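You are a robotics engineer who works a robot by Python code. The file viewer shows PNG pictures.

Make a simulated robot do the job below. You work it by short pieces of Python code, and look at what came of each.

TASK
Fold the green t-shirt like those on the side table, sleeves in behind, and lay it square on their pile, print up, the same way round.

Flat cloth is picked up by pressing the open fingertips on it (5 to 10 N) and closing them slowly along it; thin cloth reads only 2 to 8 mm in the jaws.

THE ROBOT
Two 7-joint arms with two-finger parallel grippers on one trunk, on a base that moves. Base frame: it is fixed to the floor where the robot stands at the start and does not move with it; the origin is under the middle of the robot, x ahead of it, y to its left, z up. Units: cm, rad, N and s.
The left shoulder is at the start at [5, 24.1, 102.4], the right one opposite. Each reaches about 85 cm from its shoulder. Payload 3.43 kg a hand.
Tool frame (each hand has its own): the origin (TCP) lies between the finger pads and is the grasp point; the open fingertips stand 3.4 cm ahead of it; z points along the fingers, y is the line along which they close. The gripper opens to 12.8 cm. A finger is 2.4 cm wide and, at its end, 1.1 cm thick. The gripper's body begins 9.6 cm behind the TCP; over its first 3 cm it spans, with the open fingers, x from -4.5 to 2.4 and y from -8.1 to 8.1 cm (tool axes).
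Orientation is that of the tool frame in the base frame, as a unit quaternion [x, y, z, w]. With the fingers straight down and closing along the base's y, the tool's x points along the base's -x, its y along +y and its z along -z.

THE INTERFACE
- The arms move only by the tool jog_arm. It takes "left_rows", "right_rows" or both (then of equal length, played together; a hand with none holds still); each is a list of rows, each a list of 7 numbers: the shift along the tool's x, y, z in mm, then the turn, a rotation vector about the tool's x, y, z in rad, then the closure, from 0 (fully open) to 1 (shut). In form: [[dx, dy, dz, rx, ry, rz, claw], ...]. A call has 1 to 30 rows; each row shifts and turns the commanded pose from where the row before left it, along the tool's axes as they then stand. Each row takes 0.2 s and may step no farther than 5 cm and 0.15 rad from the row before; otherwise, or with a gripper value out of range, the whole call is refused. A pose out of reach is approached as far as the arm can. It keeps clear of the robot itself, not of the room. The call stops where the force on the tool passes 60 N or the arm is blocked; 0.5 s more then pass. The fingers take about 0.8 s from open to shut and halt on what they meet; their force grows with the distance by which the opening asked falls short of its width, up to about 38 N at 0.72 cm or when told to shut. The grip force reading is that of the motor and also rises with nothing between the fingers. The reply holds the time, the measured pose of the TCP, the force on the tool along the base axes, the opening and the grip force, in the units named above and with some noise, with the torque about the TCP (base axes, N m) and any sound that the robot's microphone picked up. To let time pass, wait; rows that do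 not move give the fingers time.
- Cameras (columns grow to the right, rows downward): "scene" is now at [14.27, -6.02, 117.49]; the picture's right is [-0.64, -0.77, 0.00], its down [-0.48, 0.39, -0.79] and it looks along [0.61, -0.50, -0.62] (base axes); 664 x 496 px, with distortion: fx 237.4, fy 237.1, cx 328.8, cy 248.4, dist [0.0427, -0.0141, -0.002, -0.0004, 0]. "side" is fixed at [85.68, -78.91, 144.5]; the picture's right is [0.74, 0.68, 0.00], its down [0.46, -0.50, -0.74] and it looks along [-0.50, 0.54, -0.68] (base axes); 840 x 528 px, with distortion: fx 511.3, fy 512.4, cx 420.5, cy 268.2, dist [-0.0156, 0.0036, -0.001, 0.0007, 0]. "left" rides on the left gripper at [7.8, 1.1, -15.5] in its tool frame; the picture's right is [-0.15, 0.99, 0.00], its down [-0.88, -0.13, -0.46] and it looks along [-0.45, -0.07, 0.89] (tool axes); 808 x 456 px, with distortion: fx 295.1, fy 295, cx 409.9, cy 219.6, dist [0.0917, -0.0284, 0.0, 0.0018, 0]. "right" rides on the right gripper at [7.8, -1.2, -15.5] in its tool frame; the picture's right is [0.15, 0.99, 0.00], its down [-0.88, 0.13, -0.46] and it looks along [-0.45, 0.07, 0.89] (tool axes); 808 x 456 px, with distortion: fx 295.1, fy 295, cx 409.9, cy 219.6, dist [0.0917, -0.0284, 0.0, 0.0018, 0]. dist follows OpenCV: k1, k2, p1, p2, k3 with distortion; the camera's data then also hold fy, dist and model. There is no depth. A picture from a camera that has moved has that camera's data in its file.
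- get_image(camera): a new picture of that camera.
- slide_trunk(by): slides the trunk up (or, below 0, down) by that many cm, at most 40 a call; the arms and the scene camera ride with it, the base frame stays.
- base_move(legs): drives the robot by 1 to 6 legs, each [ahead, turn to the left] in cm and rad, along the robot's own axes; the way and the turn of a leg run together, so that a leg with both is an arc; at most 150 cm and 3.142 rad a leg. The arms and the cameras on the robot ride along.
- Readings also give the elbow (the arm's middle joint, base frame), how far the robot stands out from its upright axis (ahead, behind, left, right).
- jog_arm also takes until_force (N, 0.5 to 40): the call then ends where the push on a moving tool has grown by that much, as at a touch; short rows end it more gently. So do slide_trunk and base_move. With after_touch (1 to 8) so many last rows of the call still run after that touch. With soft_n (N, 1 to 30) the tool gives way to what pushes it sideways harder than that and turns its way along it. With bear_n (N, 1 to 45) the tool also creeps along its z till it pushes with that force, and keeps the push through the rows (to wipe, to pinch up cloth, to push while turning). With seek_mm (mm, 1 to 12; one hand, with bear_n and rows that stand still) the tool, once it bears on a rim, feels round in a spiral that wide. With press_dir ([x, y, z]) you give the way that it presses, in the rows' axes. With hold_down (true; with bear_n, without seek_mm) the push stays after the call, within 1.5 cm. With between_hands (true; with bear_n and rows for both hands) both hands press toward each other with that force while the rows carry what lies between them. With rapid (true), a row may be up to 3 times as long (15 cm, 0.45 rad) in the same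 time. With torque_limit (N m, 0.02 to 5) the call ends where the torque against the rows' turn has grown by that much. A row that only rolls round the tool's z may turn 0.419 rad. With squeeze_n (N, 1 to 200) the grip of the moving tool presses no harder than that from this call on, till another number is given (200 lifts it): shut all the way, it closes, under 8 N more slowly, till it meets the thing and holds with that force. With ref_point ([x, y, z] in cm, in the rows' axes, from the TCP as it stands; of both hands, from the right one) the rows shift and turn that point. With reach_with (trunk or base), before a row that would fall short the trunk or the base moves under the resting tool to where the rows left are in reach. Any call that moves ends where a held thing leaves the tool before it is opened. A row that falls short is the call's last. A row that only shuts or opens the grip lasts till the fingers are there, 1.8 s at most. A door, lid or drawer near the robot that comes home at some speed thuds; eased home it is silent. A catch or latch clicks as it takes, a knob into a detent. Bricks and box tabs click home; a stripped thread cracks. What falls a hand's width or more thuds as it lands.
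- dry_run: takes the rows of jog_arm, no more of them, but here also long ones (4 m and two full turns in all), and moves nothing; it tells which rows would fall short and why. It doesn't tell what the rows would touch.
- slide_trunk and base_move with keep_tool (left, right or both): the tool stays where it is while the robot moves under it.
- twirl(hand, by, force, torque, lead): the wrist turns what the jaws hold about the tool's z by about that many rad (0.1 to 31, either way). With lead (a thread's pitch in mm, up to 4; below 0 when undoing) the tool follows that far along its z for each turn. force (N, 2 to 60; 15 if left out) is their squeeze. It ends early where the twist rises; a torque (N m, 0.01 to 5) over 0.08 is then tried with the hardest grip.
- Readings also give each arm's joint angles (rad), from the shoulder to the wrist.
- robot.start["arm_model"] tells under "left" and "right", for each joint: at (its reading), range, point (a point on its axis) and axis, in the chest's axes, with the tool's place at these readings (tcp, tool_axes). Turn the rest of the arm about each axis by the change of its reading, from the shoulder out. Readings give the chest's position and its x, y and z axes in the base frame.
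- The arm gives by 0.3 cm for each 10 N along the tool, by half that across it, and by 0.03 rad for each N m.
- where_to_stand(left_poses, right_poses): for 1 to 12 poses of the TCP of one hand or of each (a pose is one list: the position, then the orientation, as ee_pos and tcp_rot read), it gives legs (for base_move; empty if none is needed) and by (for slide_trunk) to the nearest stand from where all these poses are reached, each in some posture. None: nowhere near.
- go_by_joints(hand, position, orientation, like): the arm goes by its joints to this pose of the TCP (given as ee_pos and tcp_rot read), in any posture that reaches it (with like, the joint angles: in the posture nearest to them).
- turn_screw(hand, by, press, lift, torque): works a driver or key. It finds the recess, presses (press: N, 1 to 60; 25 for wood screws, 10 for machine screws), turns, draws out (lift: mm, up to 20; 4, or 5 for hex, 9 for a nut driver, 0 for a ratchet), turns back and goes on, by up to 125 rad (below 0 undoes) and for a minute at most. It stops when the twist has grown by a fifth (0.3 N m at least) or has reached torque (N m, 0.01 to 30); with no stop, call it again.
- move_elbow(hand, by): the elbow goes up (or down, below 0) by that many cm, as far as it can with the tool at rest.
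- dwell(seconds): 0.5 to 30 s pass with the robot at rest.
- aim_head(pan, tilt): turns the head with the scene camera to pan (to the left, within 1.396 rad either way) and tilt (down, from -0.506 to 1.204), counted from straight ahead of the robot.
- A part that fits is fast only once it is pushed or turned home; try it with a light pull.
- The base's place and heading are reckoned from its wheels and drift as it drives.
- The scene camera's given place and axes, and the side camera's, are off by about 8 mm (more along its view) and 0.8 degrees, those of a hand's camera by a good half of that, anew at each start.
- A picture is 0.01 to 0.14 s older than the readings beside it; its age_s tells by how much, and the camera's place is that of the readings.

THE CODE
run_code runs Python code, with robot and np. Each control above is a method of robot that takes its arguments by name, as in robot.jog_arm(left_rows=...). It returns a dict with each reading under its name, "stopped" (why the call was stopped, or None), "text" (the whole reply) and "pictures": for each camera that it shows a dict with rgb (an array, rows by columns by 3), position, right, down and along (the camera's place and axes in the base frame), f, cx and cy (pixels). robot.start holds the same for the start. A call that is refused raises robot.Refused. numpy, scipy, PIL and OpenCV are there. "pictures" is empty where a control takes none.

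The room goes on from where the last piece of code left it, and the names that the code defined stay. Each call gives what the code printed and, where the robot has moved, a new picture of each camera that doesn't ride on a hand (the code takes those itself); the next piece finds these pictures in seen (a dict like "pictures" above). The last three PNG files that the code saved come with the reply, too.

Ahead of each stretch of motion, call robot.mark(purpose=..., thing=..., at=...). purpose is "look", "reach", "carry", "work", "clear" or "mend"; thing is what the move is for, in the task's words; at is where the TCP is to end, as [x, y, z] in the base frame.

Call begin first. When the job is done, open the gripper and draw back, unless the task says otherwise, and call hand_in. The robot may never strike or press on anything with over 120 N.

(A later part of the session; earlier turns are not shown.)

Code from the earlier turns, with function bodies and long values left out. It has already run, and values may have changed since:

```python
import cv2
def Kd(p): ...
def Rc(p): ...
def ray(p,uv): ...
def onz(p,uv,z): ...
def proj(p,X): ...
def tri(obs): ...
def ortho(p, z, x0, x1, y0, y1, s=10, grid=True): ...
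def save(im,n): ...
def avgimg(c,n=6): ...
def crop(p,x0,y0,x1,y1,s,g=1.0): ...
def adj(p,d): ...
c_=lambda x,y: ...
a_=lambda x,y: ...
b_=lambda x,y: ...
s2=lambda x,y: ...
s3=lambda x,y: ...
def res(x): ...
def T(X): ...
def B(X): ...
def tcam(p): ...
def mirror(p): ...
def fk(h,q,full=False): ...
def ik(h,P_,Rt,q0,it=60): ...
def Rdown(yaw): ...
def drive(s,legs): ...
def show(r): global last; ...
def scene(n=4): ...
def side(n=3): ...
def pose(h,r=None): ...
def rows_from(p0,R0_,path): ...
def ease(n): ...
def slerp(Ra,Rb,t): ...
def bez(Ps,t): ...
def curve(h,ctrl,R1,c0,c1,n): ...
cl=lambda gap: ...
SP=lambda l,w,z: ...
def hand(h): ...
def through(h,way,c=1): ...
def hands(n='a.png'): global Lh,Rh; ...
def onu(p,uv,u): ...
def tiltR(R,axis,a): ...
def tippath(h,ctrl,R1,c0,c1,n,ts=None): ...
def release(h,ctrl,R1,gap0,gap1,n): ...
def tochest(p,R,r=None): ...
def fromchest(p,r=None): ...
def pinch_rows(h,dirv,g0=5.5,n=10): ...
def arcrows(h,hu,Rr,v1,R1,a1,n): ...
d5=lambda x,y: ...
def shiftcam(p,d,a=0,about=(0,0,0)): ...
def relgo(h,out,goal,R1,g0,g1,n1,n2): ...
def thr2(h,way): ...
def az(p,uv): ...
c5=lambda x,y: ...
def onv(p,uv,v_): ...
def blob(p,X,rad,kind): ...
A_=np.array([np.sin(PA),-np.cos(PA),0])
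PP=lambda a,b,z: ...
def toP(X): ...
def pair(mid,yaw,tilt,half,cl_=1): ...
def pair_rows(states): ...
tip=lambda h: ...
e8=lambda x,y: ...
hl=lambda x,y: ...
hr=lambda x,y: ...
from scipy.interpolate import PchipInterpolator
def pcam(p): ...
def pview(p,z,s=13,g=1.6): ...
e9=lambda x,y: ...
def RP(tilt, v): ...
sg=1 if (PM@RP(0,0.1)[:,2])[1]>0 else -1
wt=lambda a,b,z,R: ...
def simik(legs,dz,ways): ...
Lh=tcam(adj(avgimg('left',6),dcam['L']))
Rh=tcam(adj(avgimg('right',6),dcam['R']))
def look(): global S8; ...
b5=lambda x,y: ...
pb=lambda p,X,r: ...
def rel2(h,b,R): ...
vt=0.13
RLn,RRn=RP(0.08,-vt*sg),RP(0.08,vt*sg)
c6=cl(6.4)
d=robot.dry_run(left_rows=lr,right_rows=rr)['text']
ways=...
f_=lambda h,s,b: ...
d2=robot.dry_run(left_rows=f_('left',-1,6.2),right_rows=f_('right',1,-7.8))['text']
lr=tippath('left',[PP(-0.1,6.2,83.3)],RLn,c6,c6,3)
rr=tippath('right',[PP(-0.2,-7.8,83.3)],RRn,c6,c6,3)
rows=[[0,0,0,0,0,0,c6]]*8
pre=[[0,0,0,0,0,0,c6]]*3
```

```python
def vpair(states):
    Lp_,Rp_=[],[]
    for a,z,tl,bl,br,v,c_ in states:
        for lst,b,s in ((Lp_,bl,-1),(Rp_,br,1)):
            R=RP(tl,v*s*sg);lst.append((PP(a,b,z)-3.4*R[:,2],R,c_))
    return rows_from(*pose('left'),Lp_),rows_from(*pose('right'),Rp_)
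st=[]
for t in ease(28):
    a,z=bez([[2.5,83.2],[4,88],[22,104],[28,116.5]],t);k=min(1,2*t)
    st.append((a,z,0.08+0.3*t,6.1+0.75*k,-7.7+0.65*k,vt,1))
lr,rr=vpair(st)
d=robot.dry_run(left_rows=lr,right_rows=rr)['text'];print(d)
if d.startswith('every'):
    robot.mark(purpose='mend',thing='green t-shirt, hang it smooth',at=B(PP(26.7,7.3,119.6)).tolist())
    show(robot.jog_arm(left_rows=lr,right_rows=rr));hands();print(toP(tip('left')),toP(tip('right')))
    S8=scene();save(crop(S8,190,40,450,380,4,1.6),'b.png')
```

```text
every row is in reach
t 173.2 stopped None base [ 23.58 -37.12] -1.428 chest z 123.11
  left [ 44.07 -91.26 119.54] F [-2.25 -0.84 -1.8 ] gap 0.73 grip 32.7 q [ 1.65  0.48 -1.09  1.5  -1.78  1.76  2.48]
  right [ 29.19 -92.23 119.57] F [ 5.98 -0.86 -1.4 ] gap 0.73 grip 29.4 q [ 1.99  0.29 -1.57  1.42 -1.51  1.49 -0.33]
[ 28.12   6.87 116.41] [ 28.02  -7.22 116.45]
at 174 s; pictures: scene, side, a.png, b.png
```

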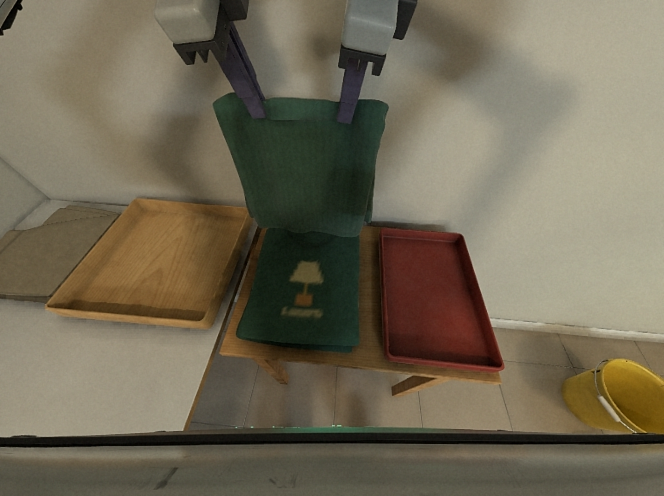

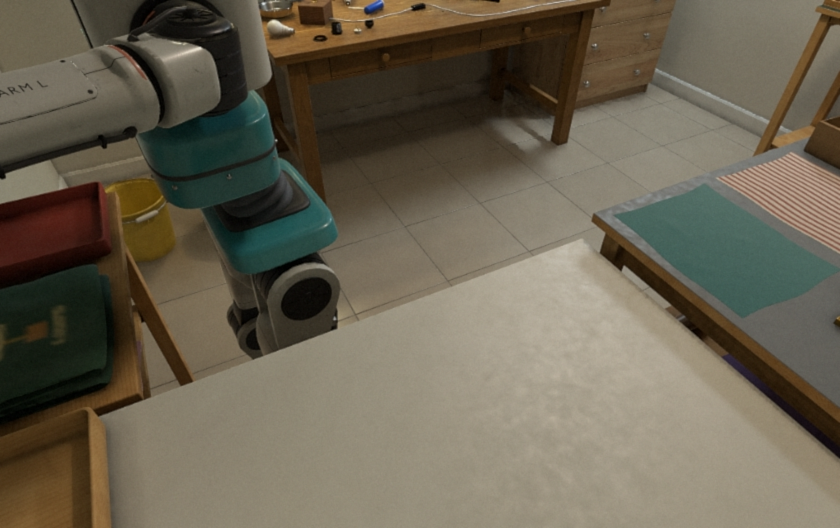

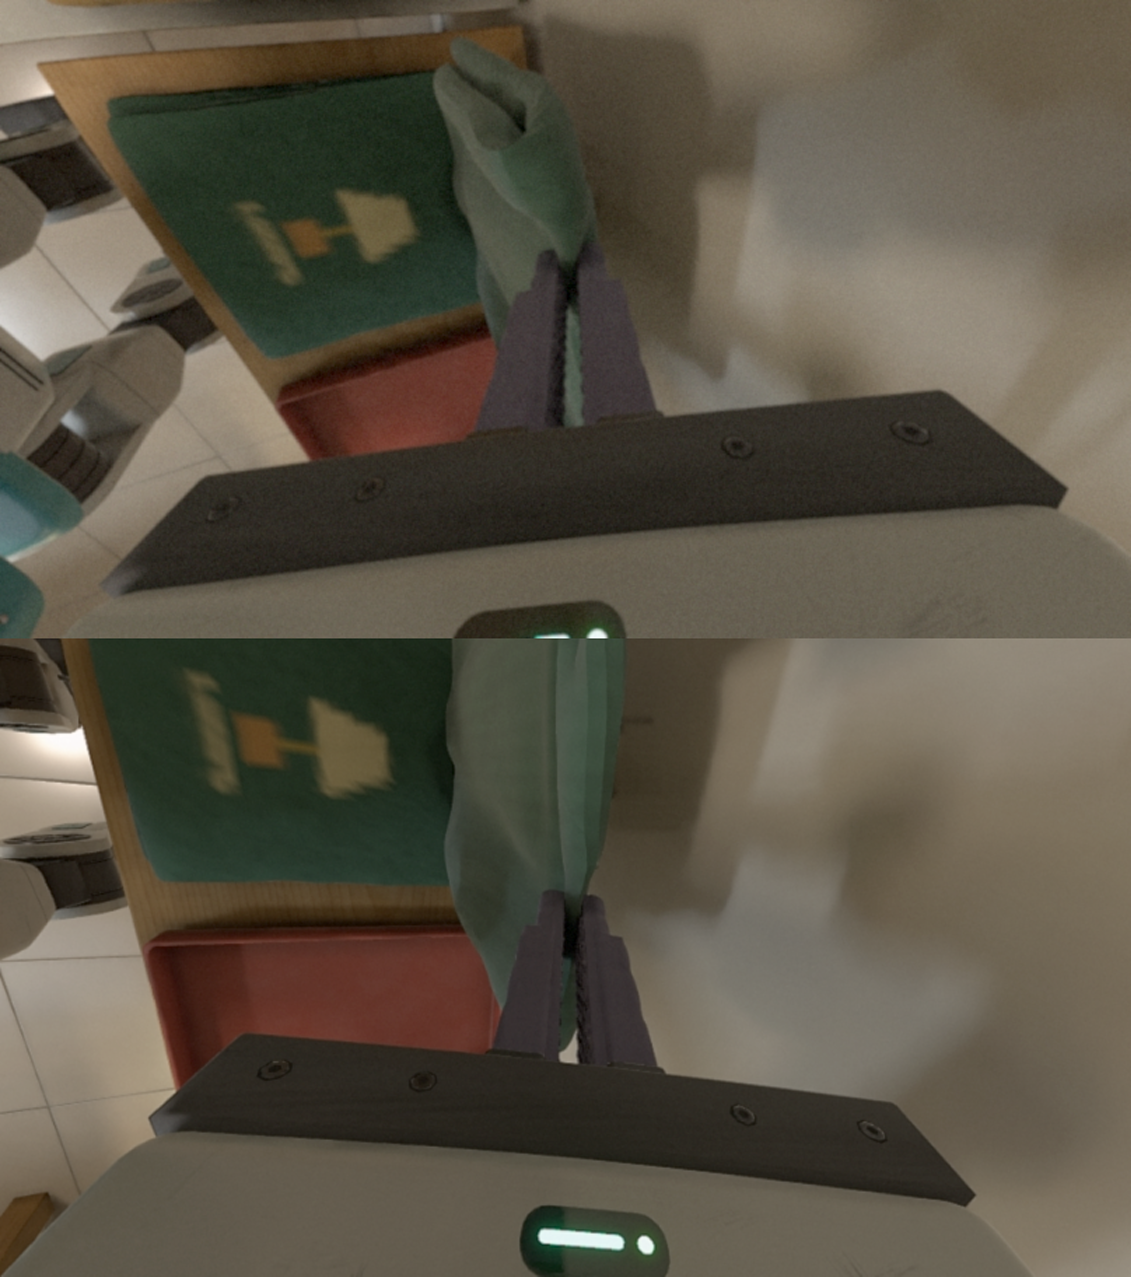

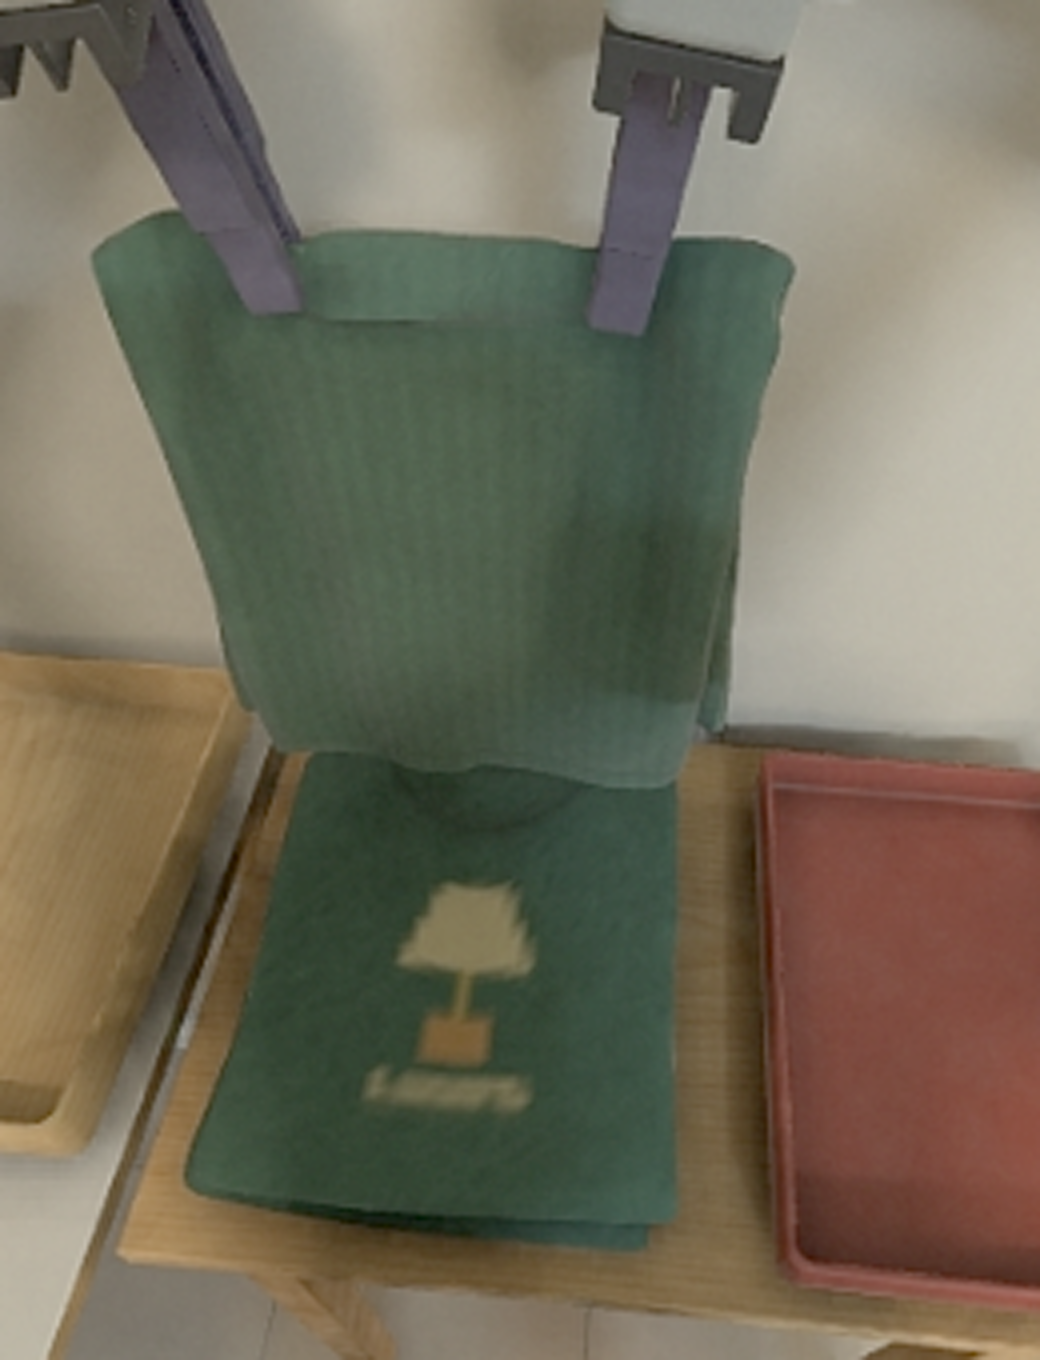

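```python
e10=lambda x,y:np.array((190+x/4-.4,40+y/4-.4))
def ona(p,uv,a):
    q=pcam(p);v=ray(q,uv);o=q['position'];return o+v*((a-o[0])/v[:,0:1])
for n,o in {'hem left':[(S8,e10(275,748)),(Lh,hl(438,72))],'shoulder left':[(S8,e10(243,705)),(Lh,hl(455,42))],'hem right':[(S8,e10(676,783)),(Lh,hl(482,305))],'top corner left':[(S8,e10(93,258)),(Lh,hl(492,152))]}.items():
    X,e=tri(o);print(n,toP(X),np.round(e,0).tolist())
for a in (27,30,33): print(a,'shoulder right',ona(S8,[e10(722,728)],a),'hem right',ona(S8,[e10(680,780)],a),'top right',ona(S8,[e10(794,265)],a))
S8=scene(8);save(crop(S8,220,150,400,260,7,1.8),'a.png');save(crop(Lh,280,0,460,220,5,1.8),'b.png')
```

```text
hem left [27.9  14.1  85.99] [[-0.0, 0.0], [1.0, 1.0]]
shoulder left [29.73 16.24 88.11] [[-0.0, 0.0], [1.0, 1.0]]
hem right [ 26.52 -12.76  85.8 ] [[-3.0, 2.0], [4.0, 4.0]]
top corner left [ 25.29  13.15 117.92] [[-2.0, 1.0], [4.0, 4.0]]
27 shoulder right [[ 27.   -15.69  91.91]] hem right [[ 27.  -13.7  86.6]] top right [[ 27.   -14.44 118.37]]
30 shoulder right [[ 30.   -16.24  88.67]] hem right [[ 30.   -14.11  82.97]] top right [[ 30.   -14.9  117.08]]
33 shoulder right [[ 33.   -16.8   85.43]] hem right [[ 33.   -14.52  79.34]] top right [[ 33.   -15.37 115.79]]
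at 174 s; pictures: a.png, b.png
```

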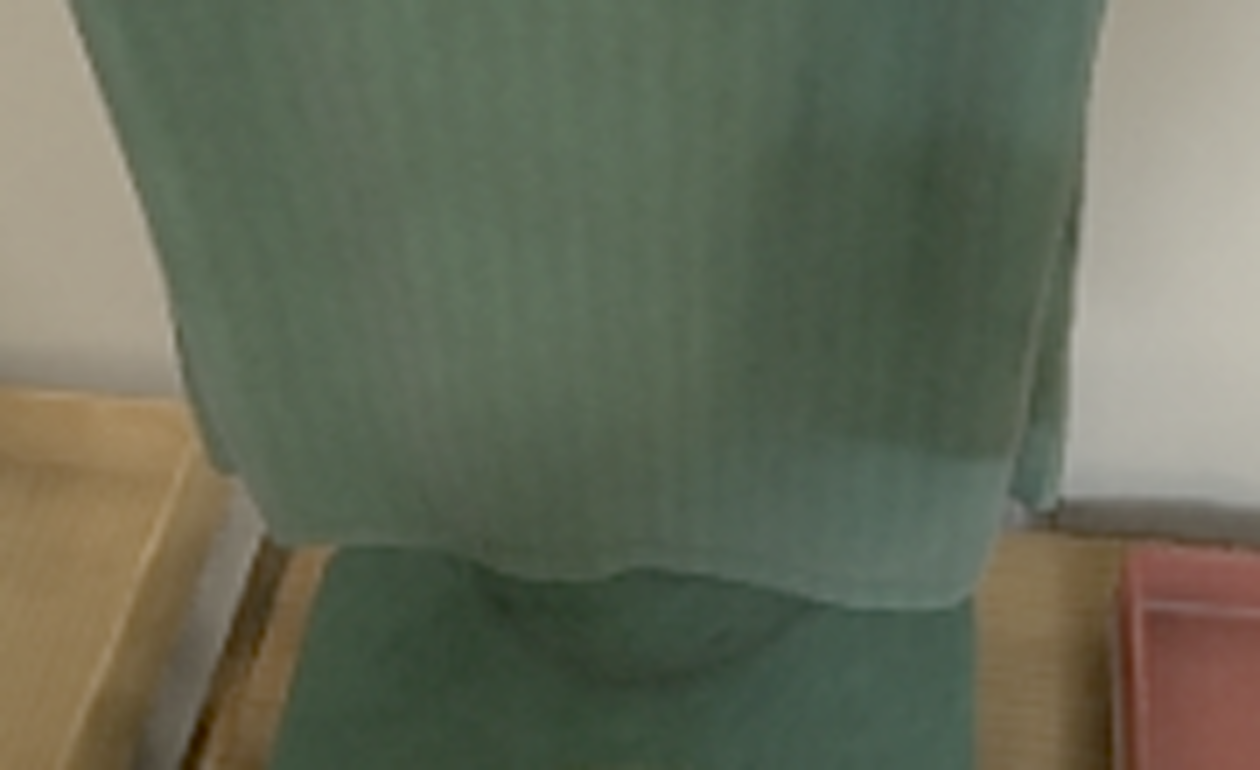

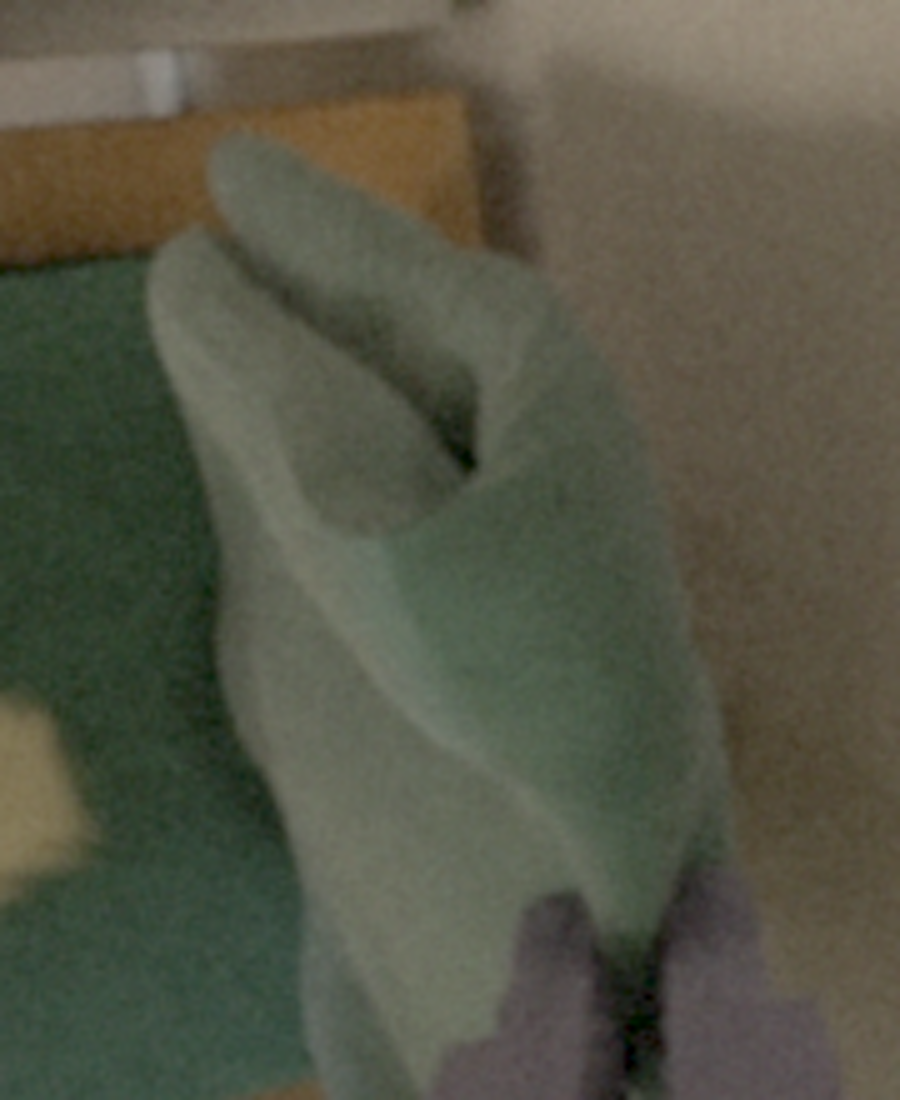

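```python
for h in ('left','right'):
    print(h, toP(tip(h)))
```

```text
left [ 28.12   6.87 116.41]
right [ 28.02  -7.22 116.45]
at 174 s; pictures: none, as the robot has not moved
```

```python
hands('a.png');S=scene();D=side()
save(cv2.resize(((S['rgb']/255.)**(1/1.4)*255).astype(np.uint8),None,fx=2,fy=2,interpolation=cv2.INTER_CUBIC),'b.png')
save(cv2.resize(((D['rgb']/255.)**(1/1.4)*255).astype(np.uint8),None,fx=1.8,fy=1.8,interpolation=cv2.INTER_CUBIC),'c.png')
print(sg)
```

```text
-1
at 174 s; pictures: a.png, b.png, c.png
```

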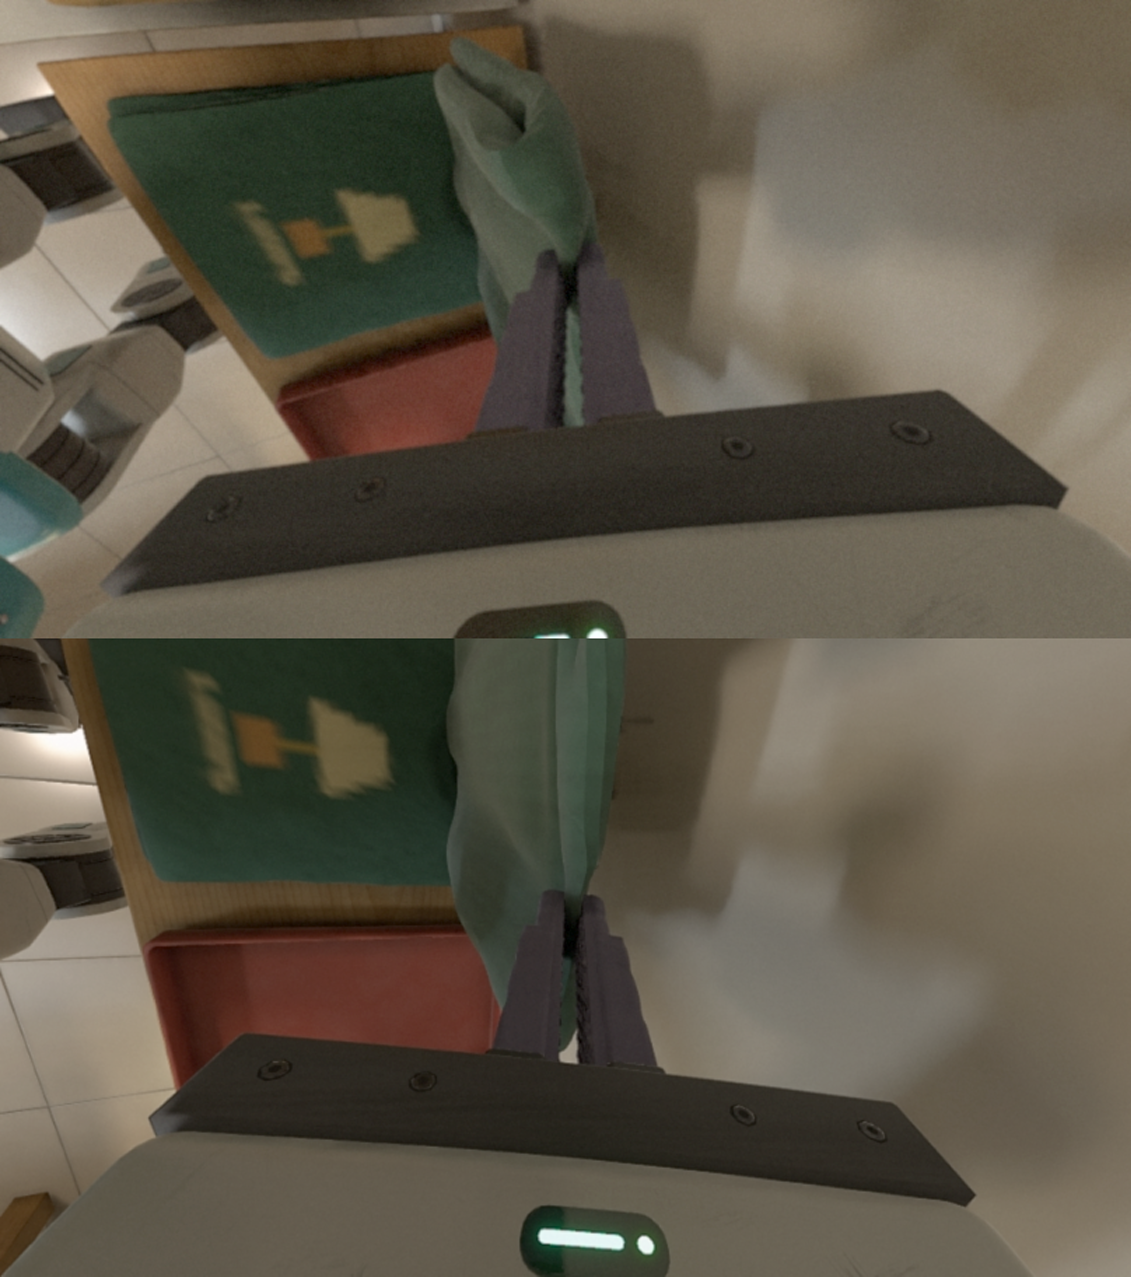

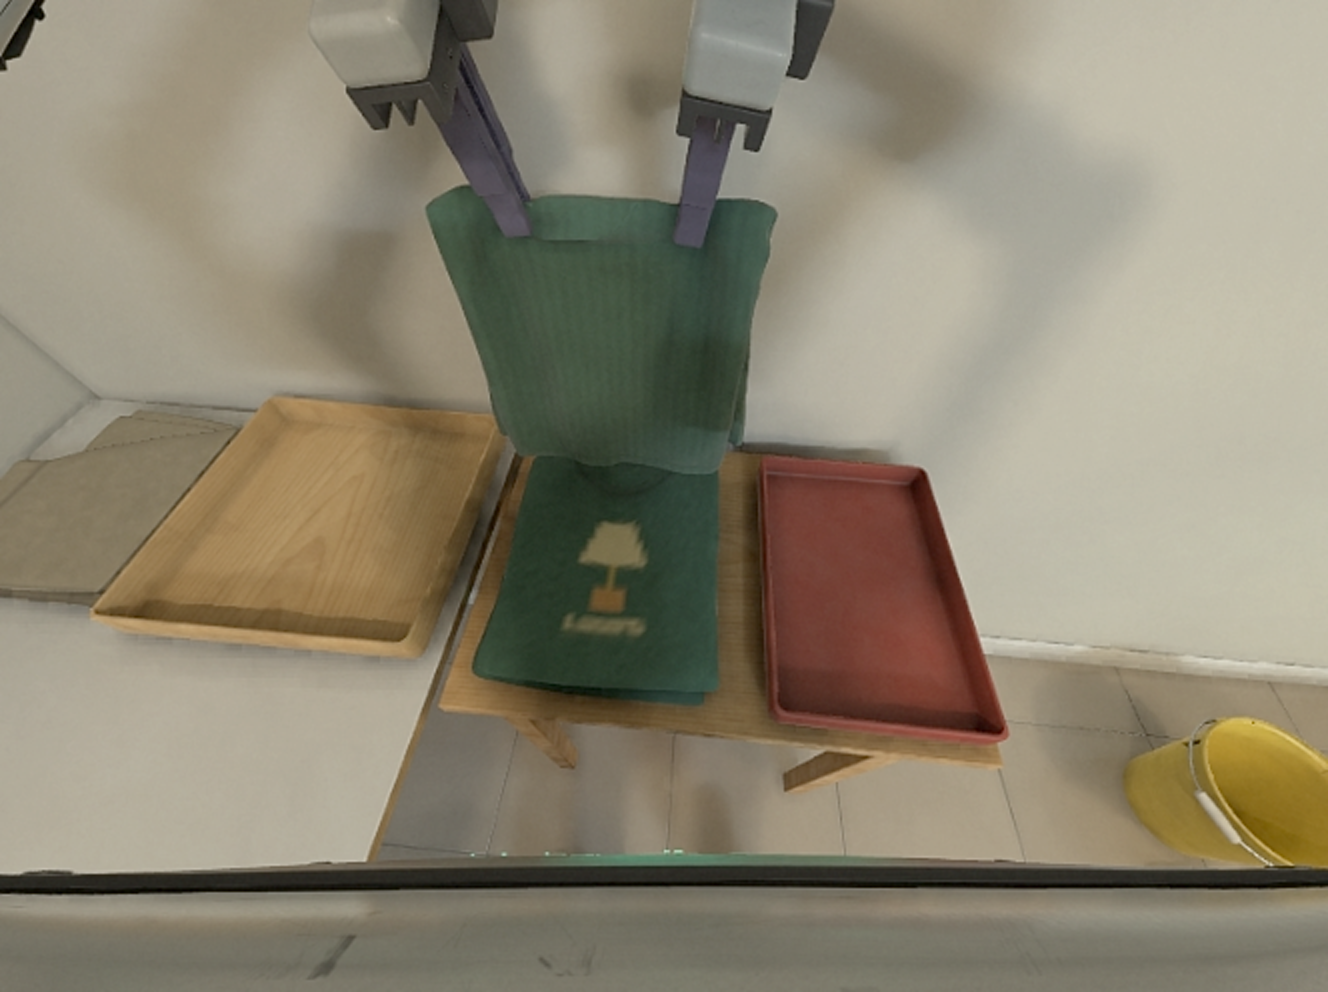

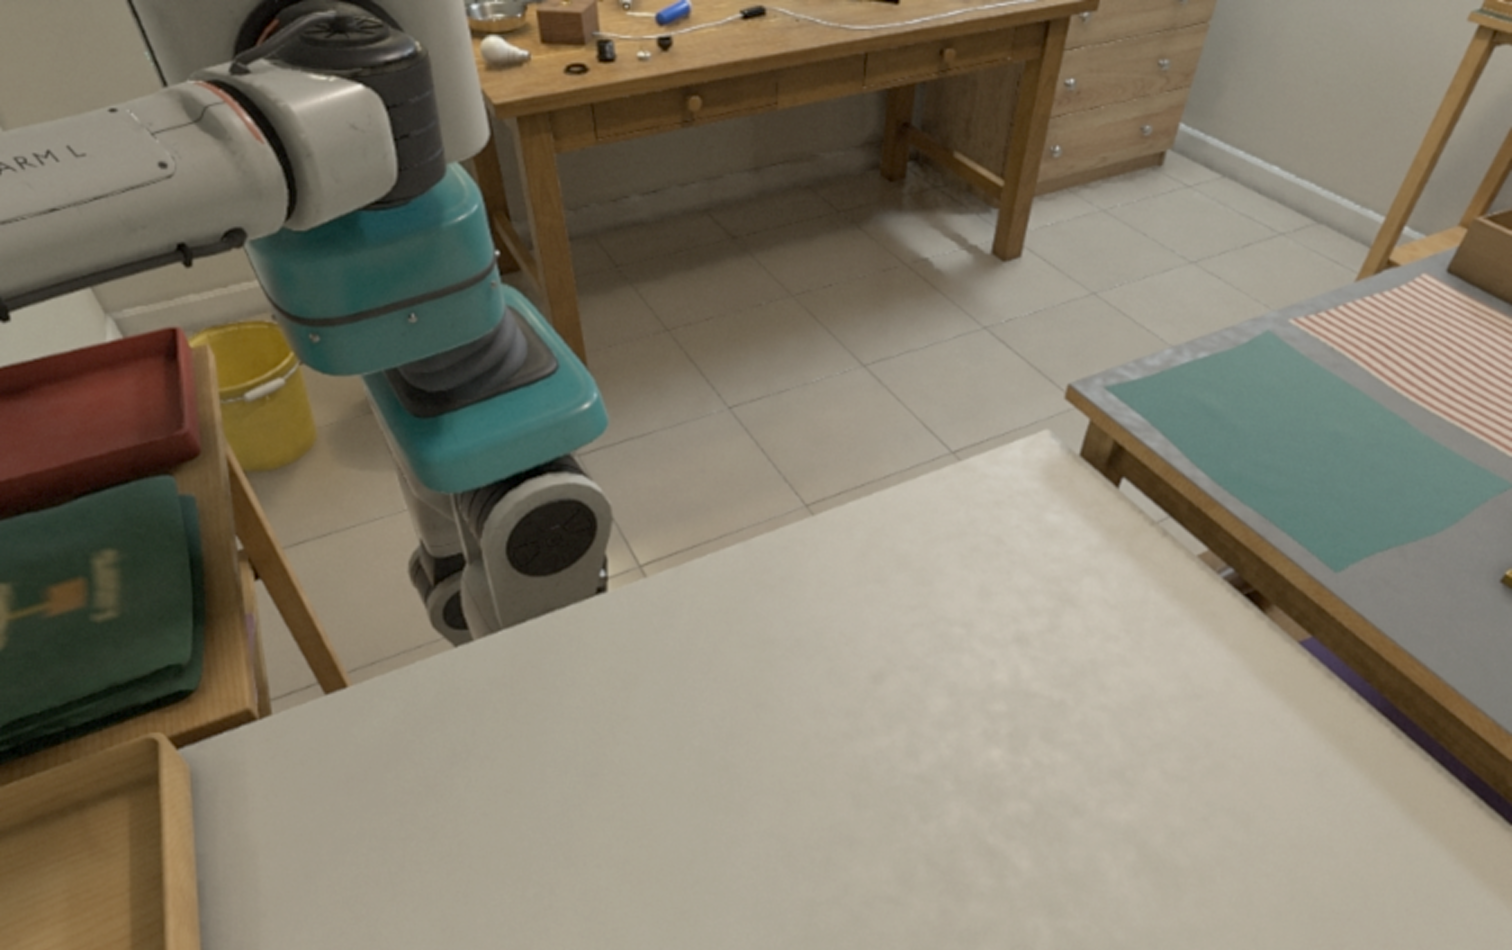

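```python
W=np.array([ # row, a, z, tilt
 (0,28.07,116.43,0.38),(4,31.6,116.0,0.47),(8,34.8,114.3,0.55),(10,34.6,112.7,0.55),(13,31.3,110.0,0.55),(19,23,102.5,0.53),(26,13,92.8,0.5),(31,7.2,87,0.47),(36,4.2,83.5,0.45)])
fW=PchipInterpolator(W[:,0],W[:,1:])
st=[(*fW(i),6.87,-7.22,vt,1.0) for i in range(1,37)]
Lr,Rr=vpair(st[:30])
print(robot.dry_run(left_rows=Lr,right_rows=Rr)['text'][:600])
for tl in (0.3,0.45,0.6,0.75):
    Lr,Rr=vpair(st[3:30:3]+[(7.2,87,(tl+0.5)/2,6.87,-7.22,vt,1.0),(4.2,83.5,tl,6.87,-7.22,vt,1.0),(1.5,89,tl,6.87,-7.22,vt,0.6)])
    print(tl,robot.dry_run(left_rows=Lr,right_rows=Rr)['text'][:600])
```

```text
every row is in reach
0.3 left hand would fall short: row 12 (row 12: joint 4, 7 at its end (1 is at the shoulder); short by 1.7 cm and 0.0 rad; the last pose is in reach with the trunk moved by -20.0 cm; with reach_with the robot looks for a place from which the rows are in reach)
0.45 left hand would fall short: row 12 (row 12: joint 4 at its end (1 is at the shoulder); short by 4.4 cm and 0.0 rad; the last pose is in reach with the trunk moved by -30.0 cm; with reach_with the robot looks for a place from which the rows are in reach)
0.6 left hand would fall short: row 11, 12 (row 11: joint 4, 5, 7 at its end (1 is at the shoulder); short by 3.4 cm and 0.035 rad; the last pose is in reach with the trunk moved by -35.0 cm; with reach_with the robot looks for a place from which the rows are in reach)
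right hand would fall short: row 12 (row 12: the arm would meet the robot's body; short by 5.4 cm and 0.0 rad; no clear posture reaches the last pose from here; it does with the base -10.0 cm ahead and 0.0 to the left; it does with the tool turned by [0.244, -0.07, 0.035] rad about the base axes; with reach_with the robot looks for 
0.75 left hand would fall short: row 10, 11, 12 (row 10: joint 4, 5, 7 at its end (1 is at the shoulder); short by 0.8 cm and 0.017 rad; the last pose is in reach with the trunk moved by -35.0 cm; with reach_with the robot looks for a place from which the rows are in reach)
right hand would fall short: row 11, 12 (row 11: the arm would meet the robot's body; short by 2.6 cm and 0.07 rad; no clear posture reaches the last pose from here; it does with the base -10.0 cm ahead and 0.0 to the left; it does with the tool turned by [0.244, -0.07, 0.035] rad about the base axes; with reach_with the robot l
at 174 s; pictures: scene, side
```

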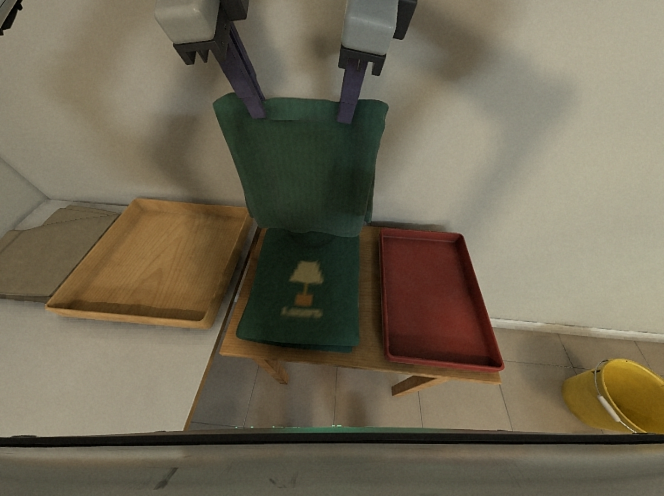

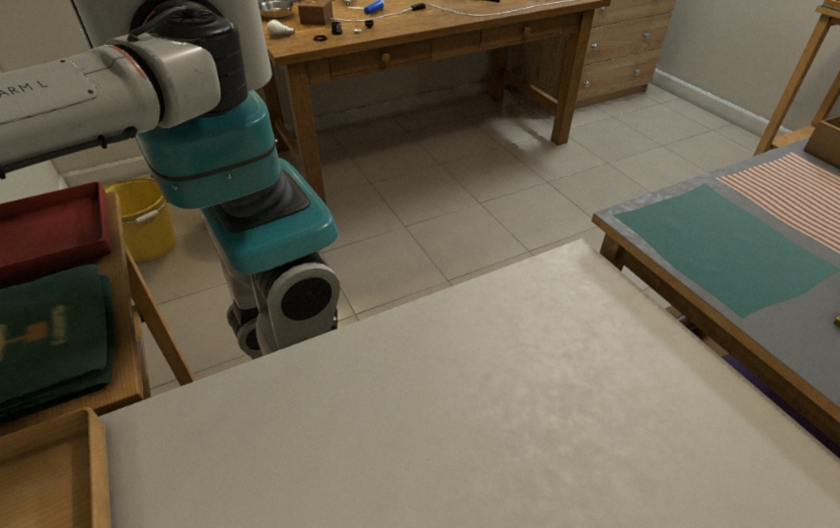

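```python
W=np.array([(0,28.07,116.43,0.38),(4,31.6,116.0,0.47),(8,34.8,114.3,0.55),(10,34.6,112.7,0.55),(13,31.3,110.0,0.55),(19,23,102.5,0.52),(24,16.2,96.0,0.48),(26,15,94.8,0.47)])
fW=PchipInterpolator(W[:,0],W[:,1:])
st=[(*fW(i),6.87,-7.22,vt,1.0) for i in range(1,27)]
Lr,Rr=vpair(st)
print(robot.dry_run(left_rows=Lr,right_rows=Rr)['text'][:300])
robot.mark(purpose='carry',thing='green t-shirt',at=B(PP(3.0,0,86.5)).tolist())
r=robot.jog_arm(left_rows=Lr,right_rows=Rr);show(r)
hands('a.png');S=scene();D=side()
save(crop(S,180,120,460,400,4,1.6),'b.png');save(crop(D,0,150,250,440,4,1.8),'c.png')
print(toP(tip('left')),toP(tip('right')))
```

```text
every row is in reach
t 179.8 stopped None base [ 23.59 -37.13] -1.428 chest z 123.08
  left [ 43.07 -77.94  97.72] F [-1.63  1.21  1.1 ] gap 0.73 grip 32.7 q [ 1.16  0.83 -1.3   2.28 -2.23  1.48  2.92]
  right [ 28.15 -79.06  97.7 ] F [ 4.05  0.87 -0.6 ] gap 0.73 grip 28.7 q [ 1.71  0.33 -1.86  2.11 -2.08  1.34  0.42]
[15.04  6.83 94.72] [15.08 -7.36 94.7 ]
at 181 s; pictures: scene, side, a.png, b.png, c.png
```

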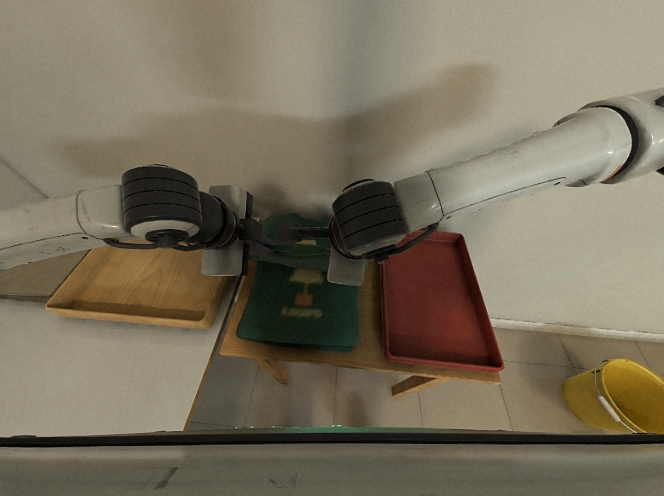

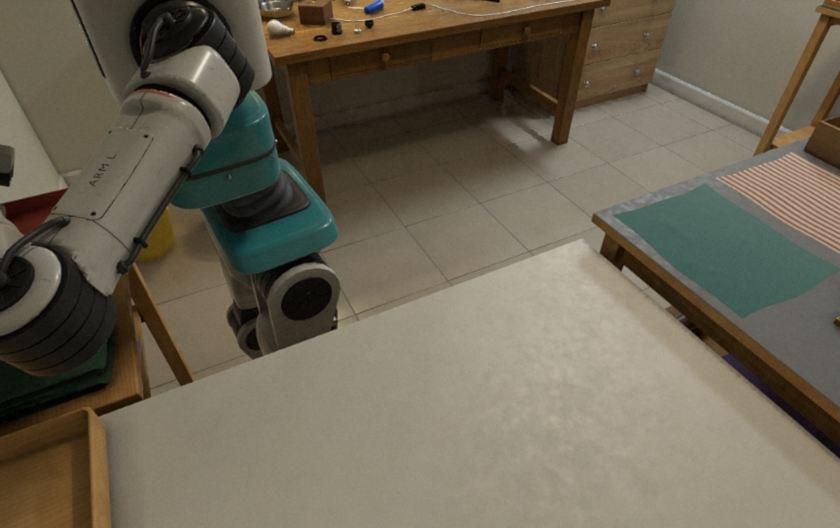

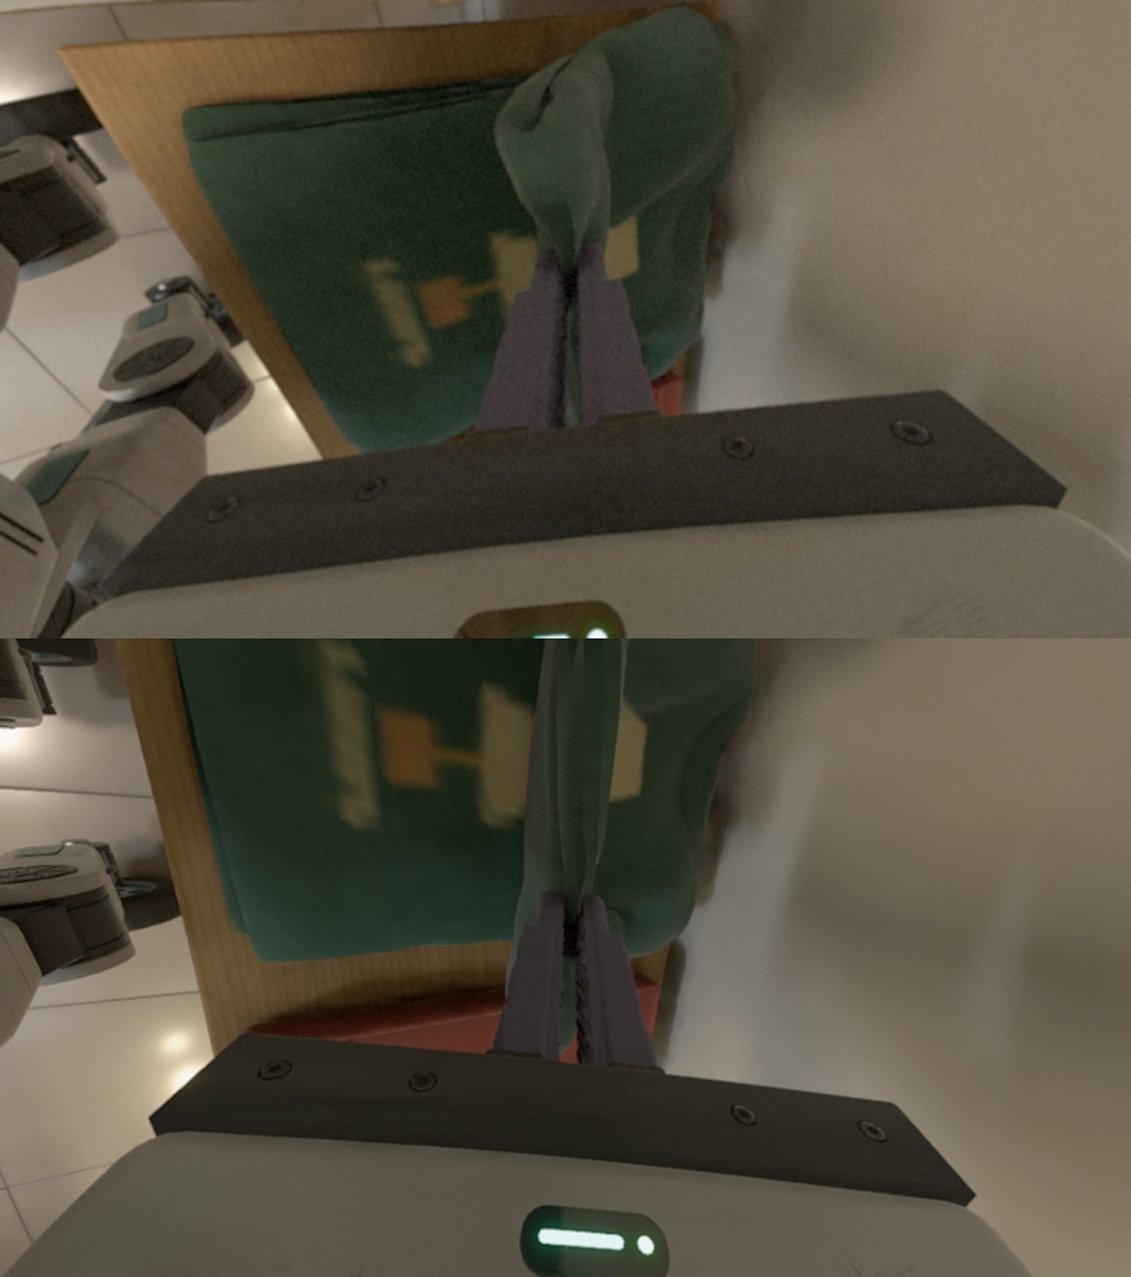

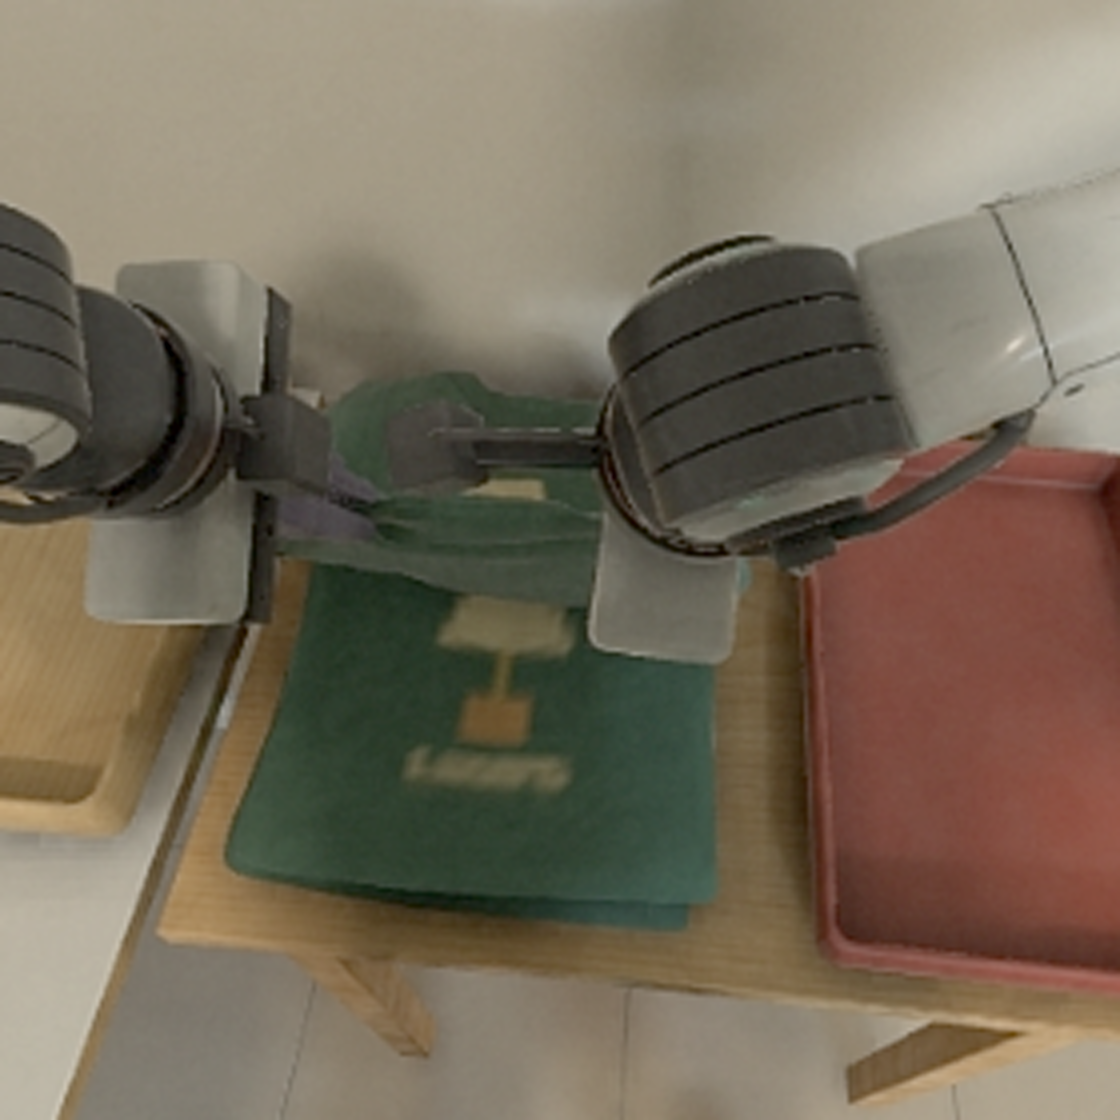

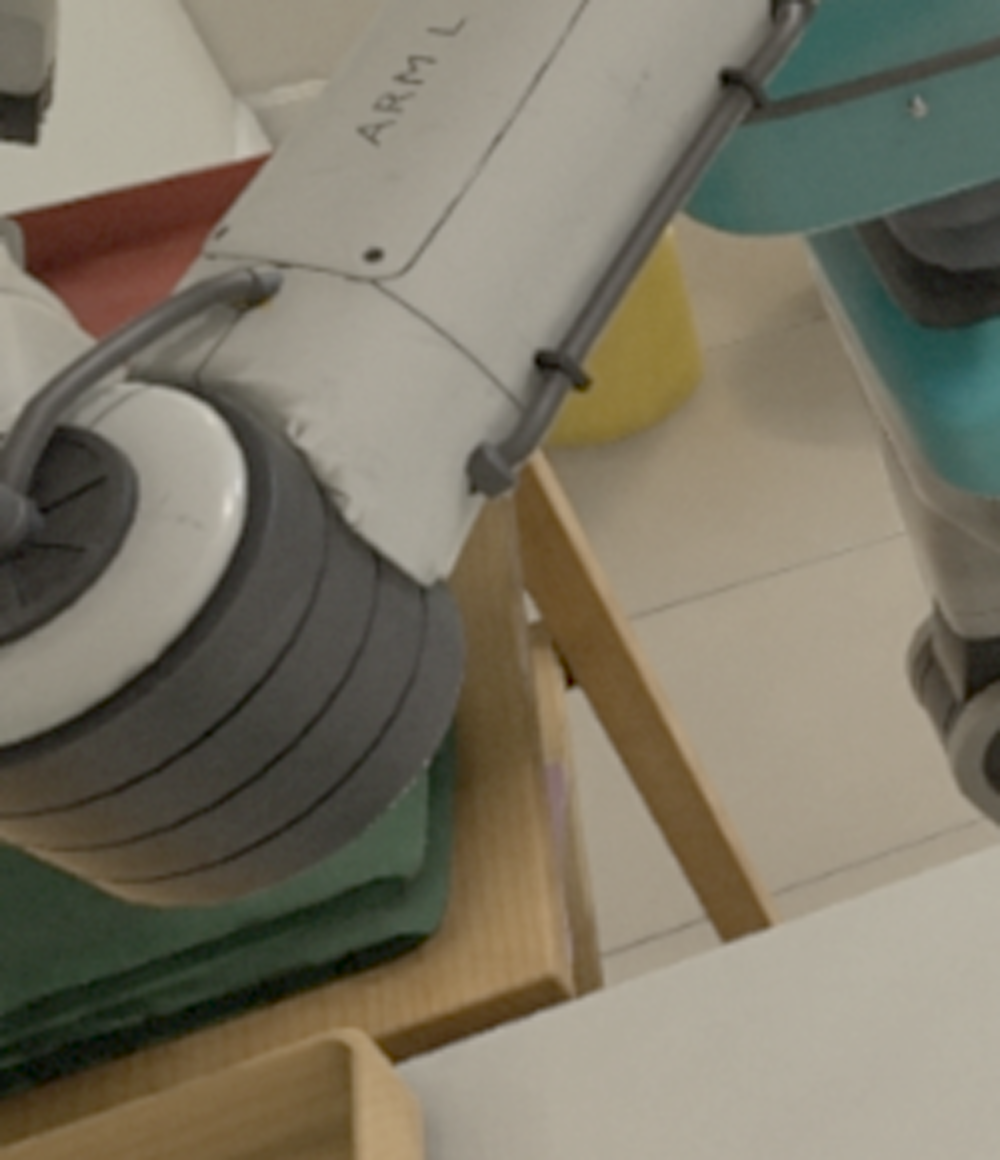

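```python
save(np.hstack([pview(p,84,g=1.8) for p in (S,Lh,Rh)]),'b.png')
save(np.vstack([crop(Lh,330,0,560,300,3,1.8),crop(Rh,360,0,590,300,3,1.8)]),'a.png')
```

```text
at 181 s; pictures: b.png, a.png
```

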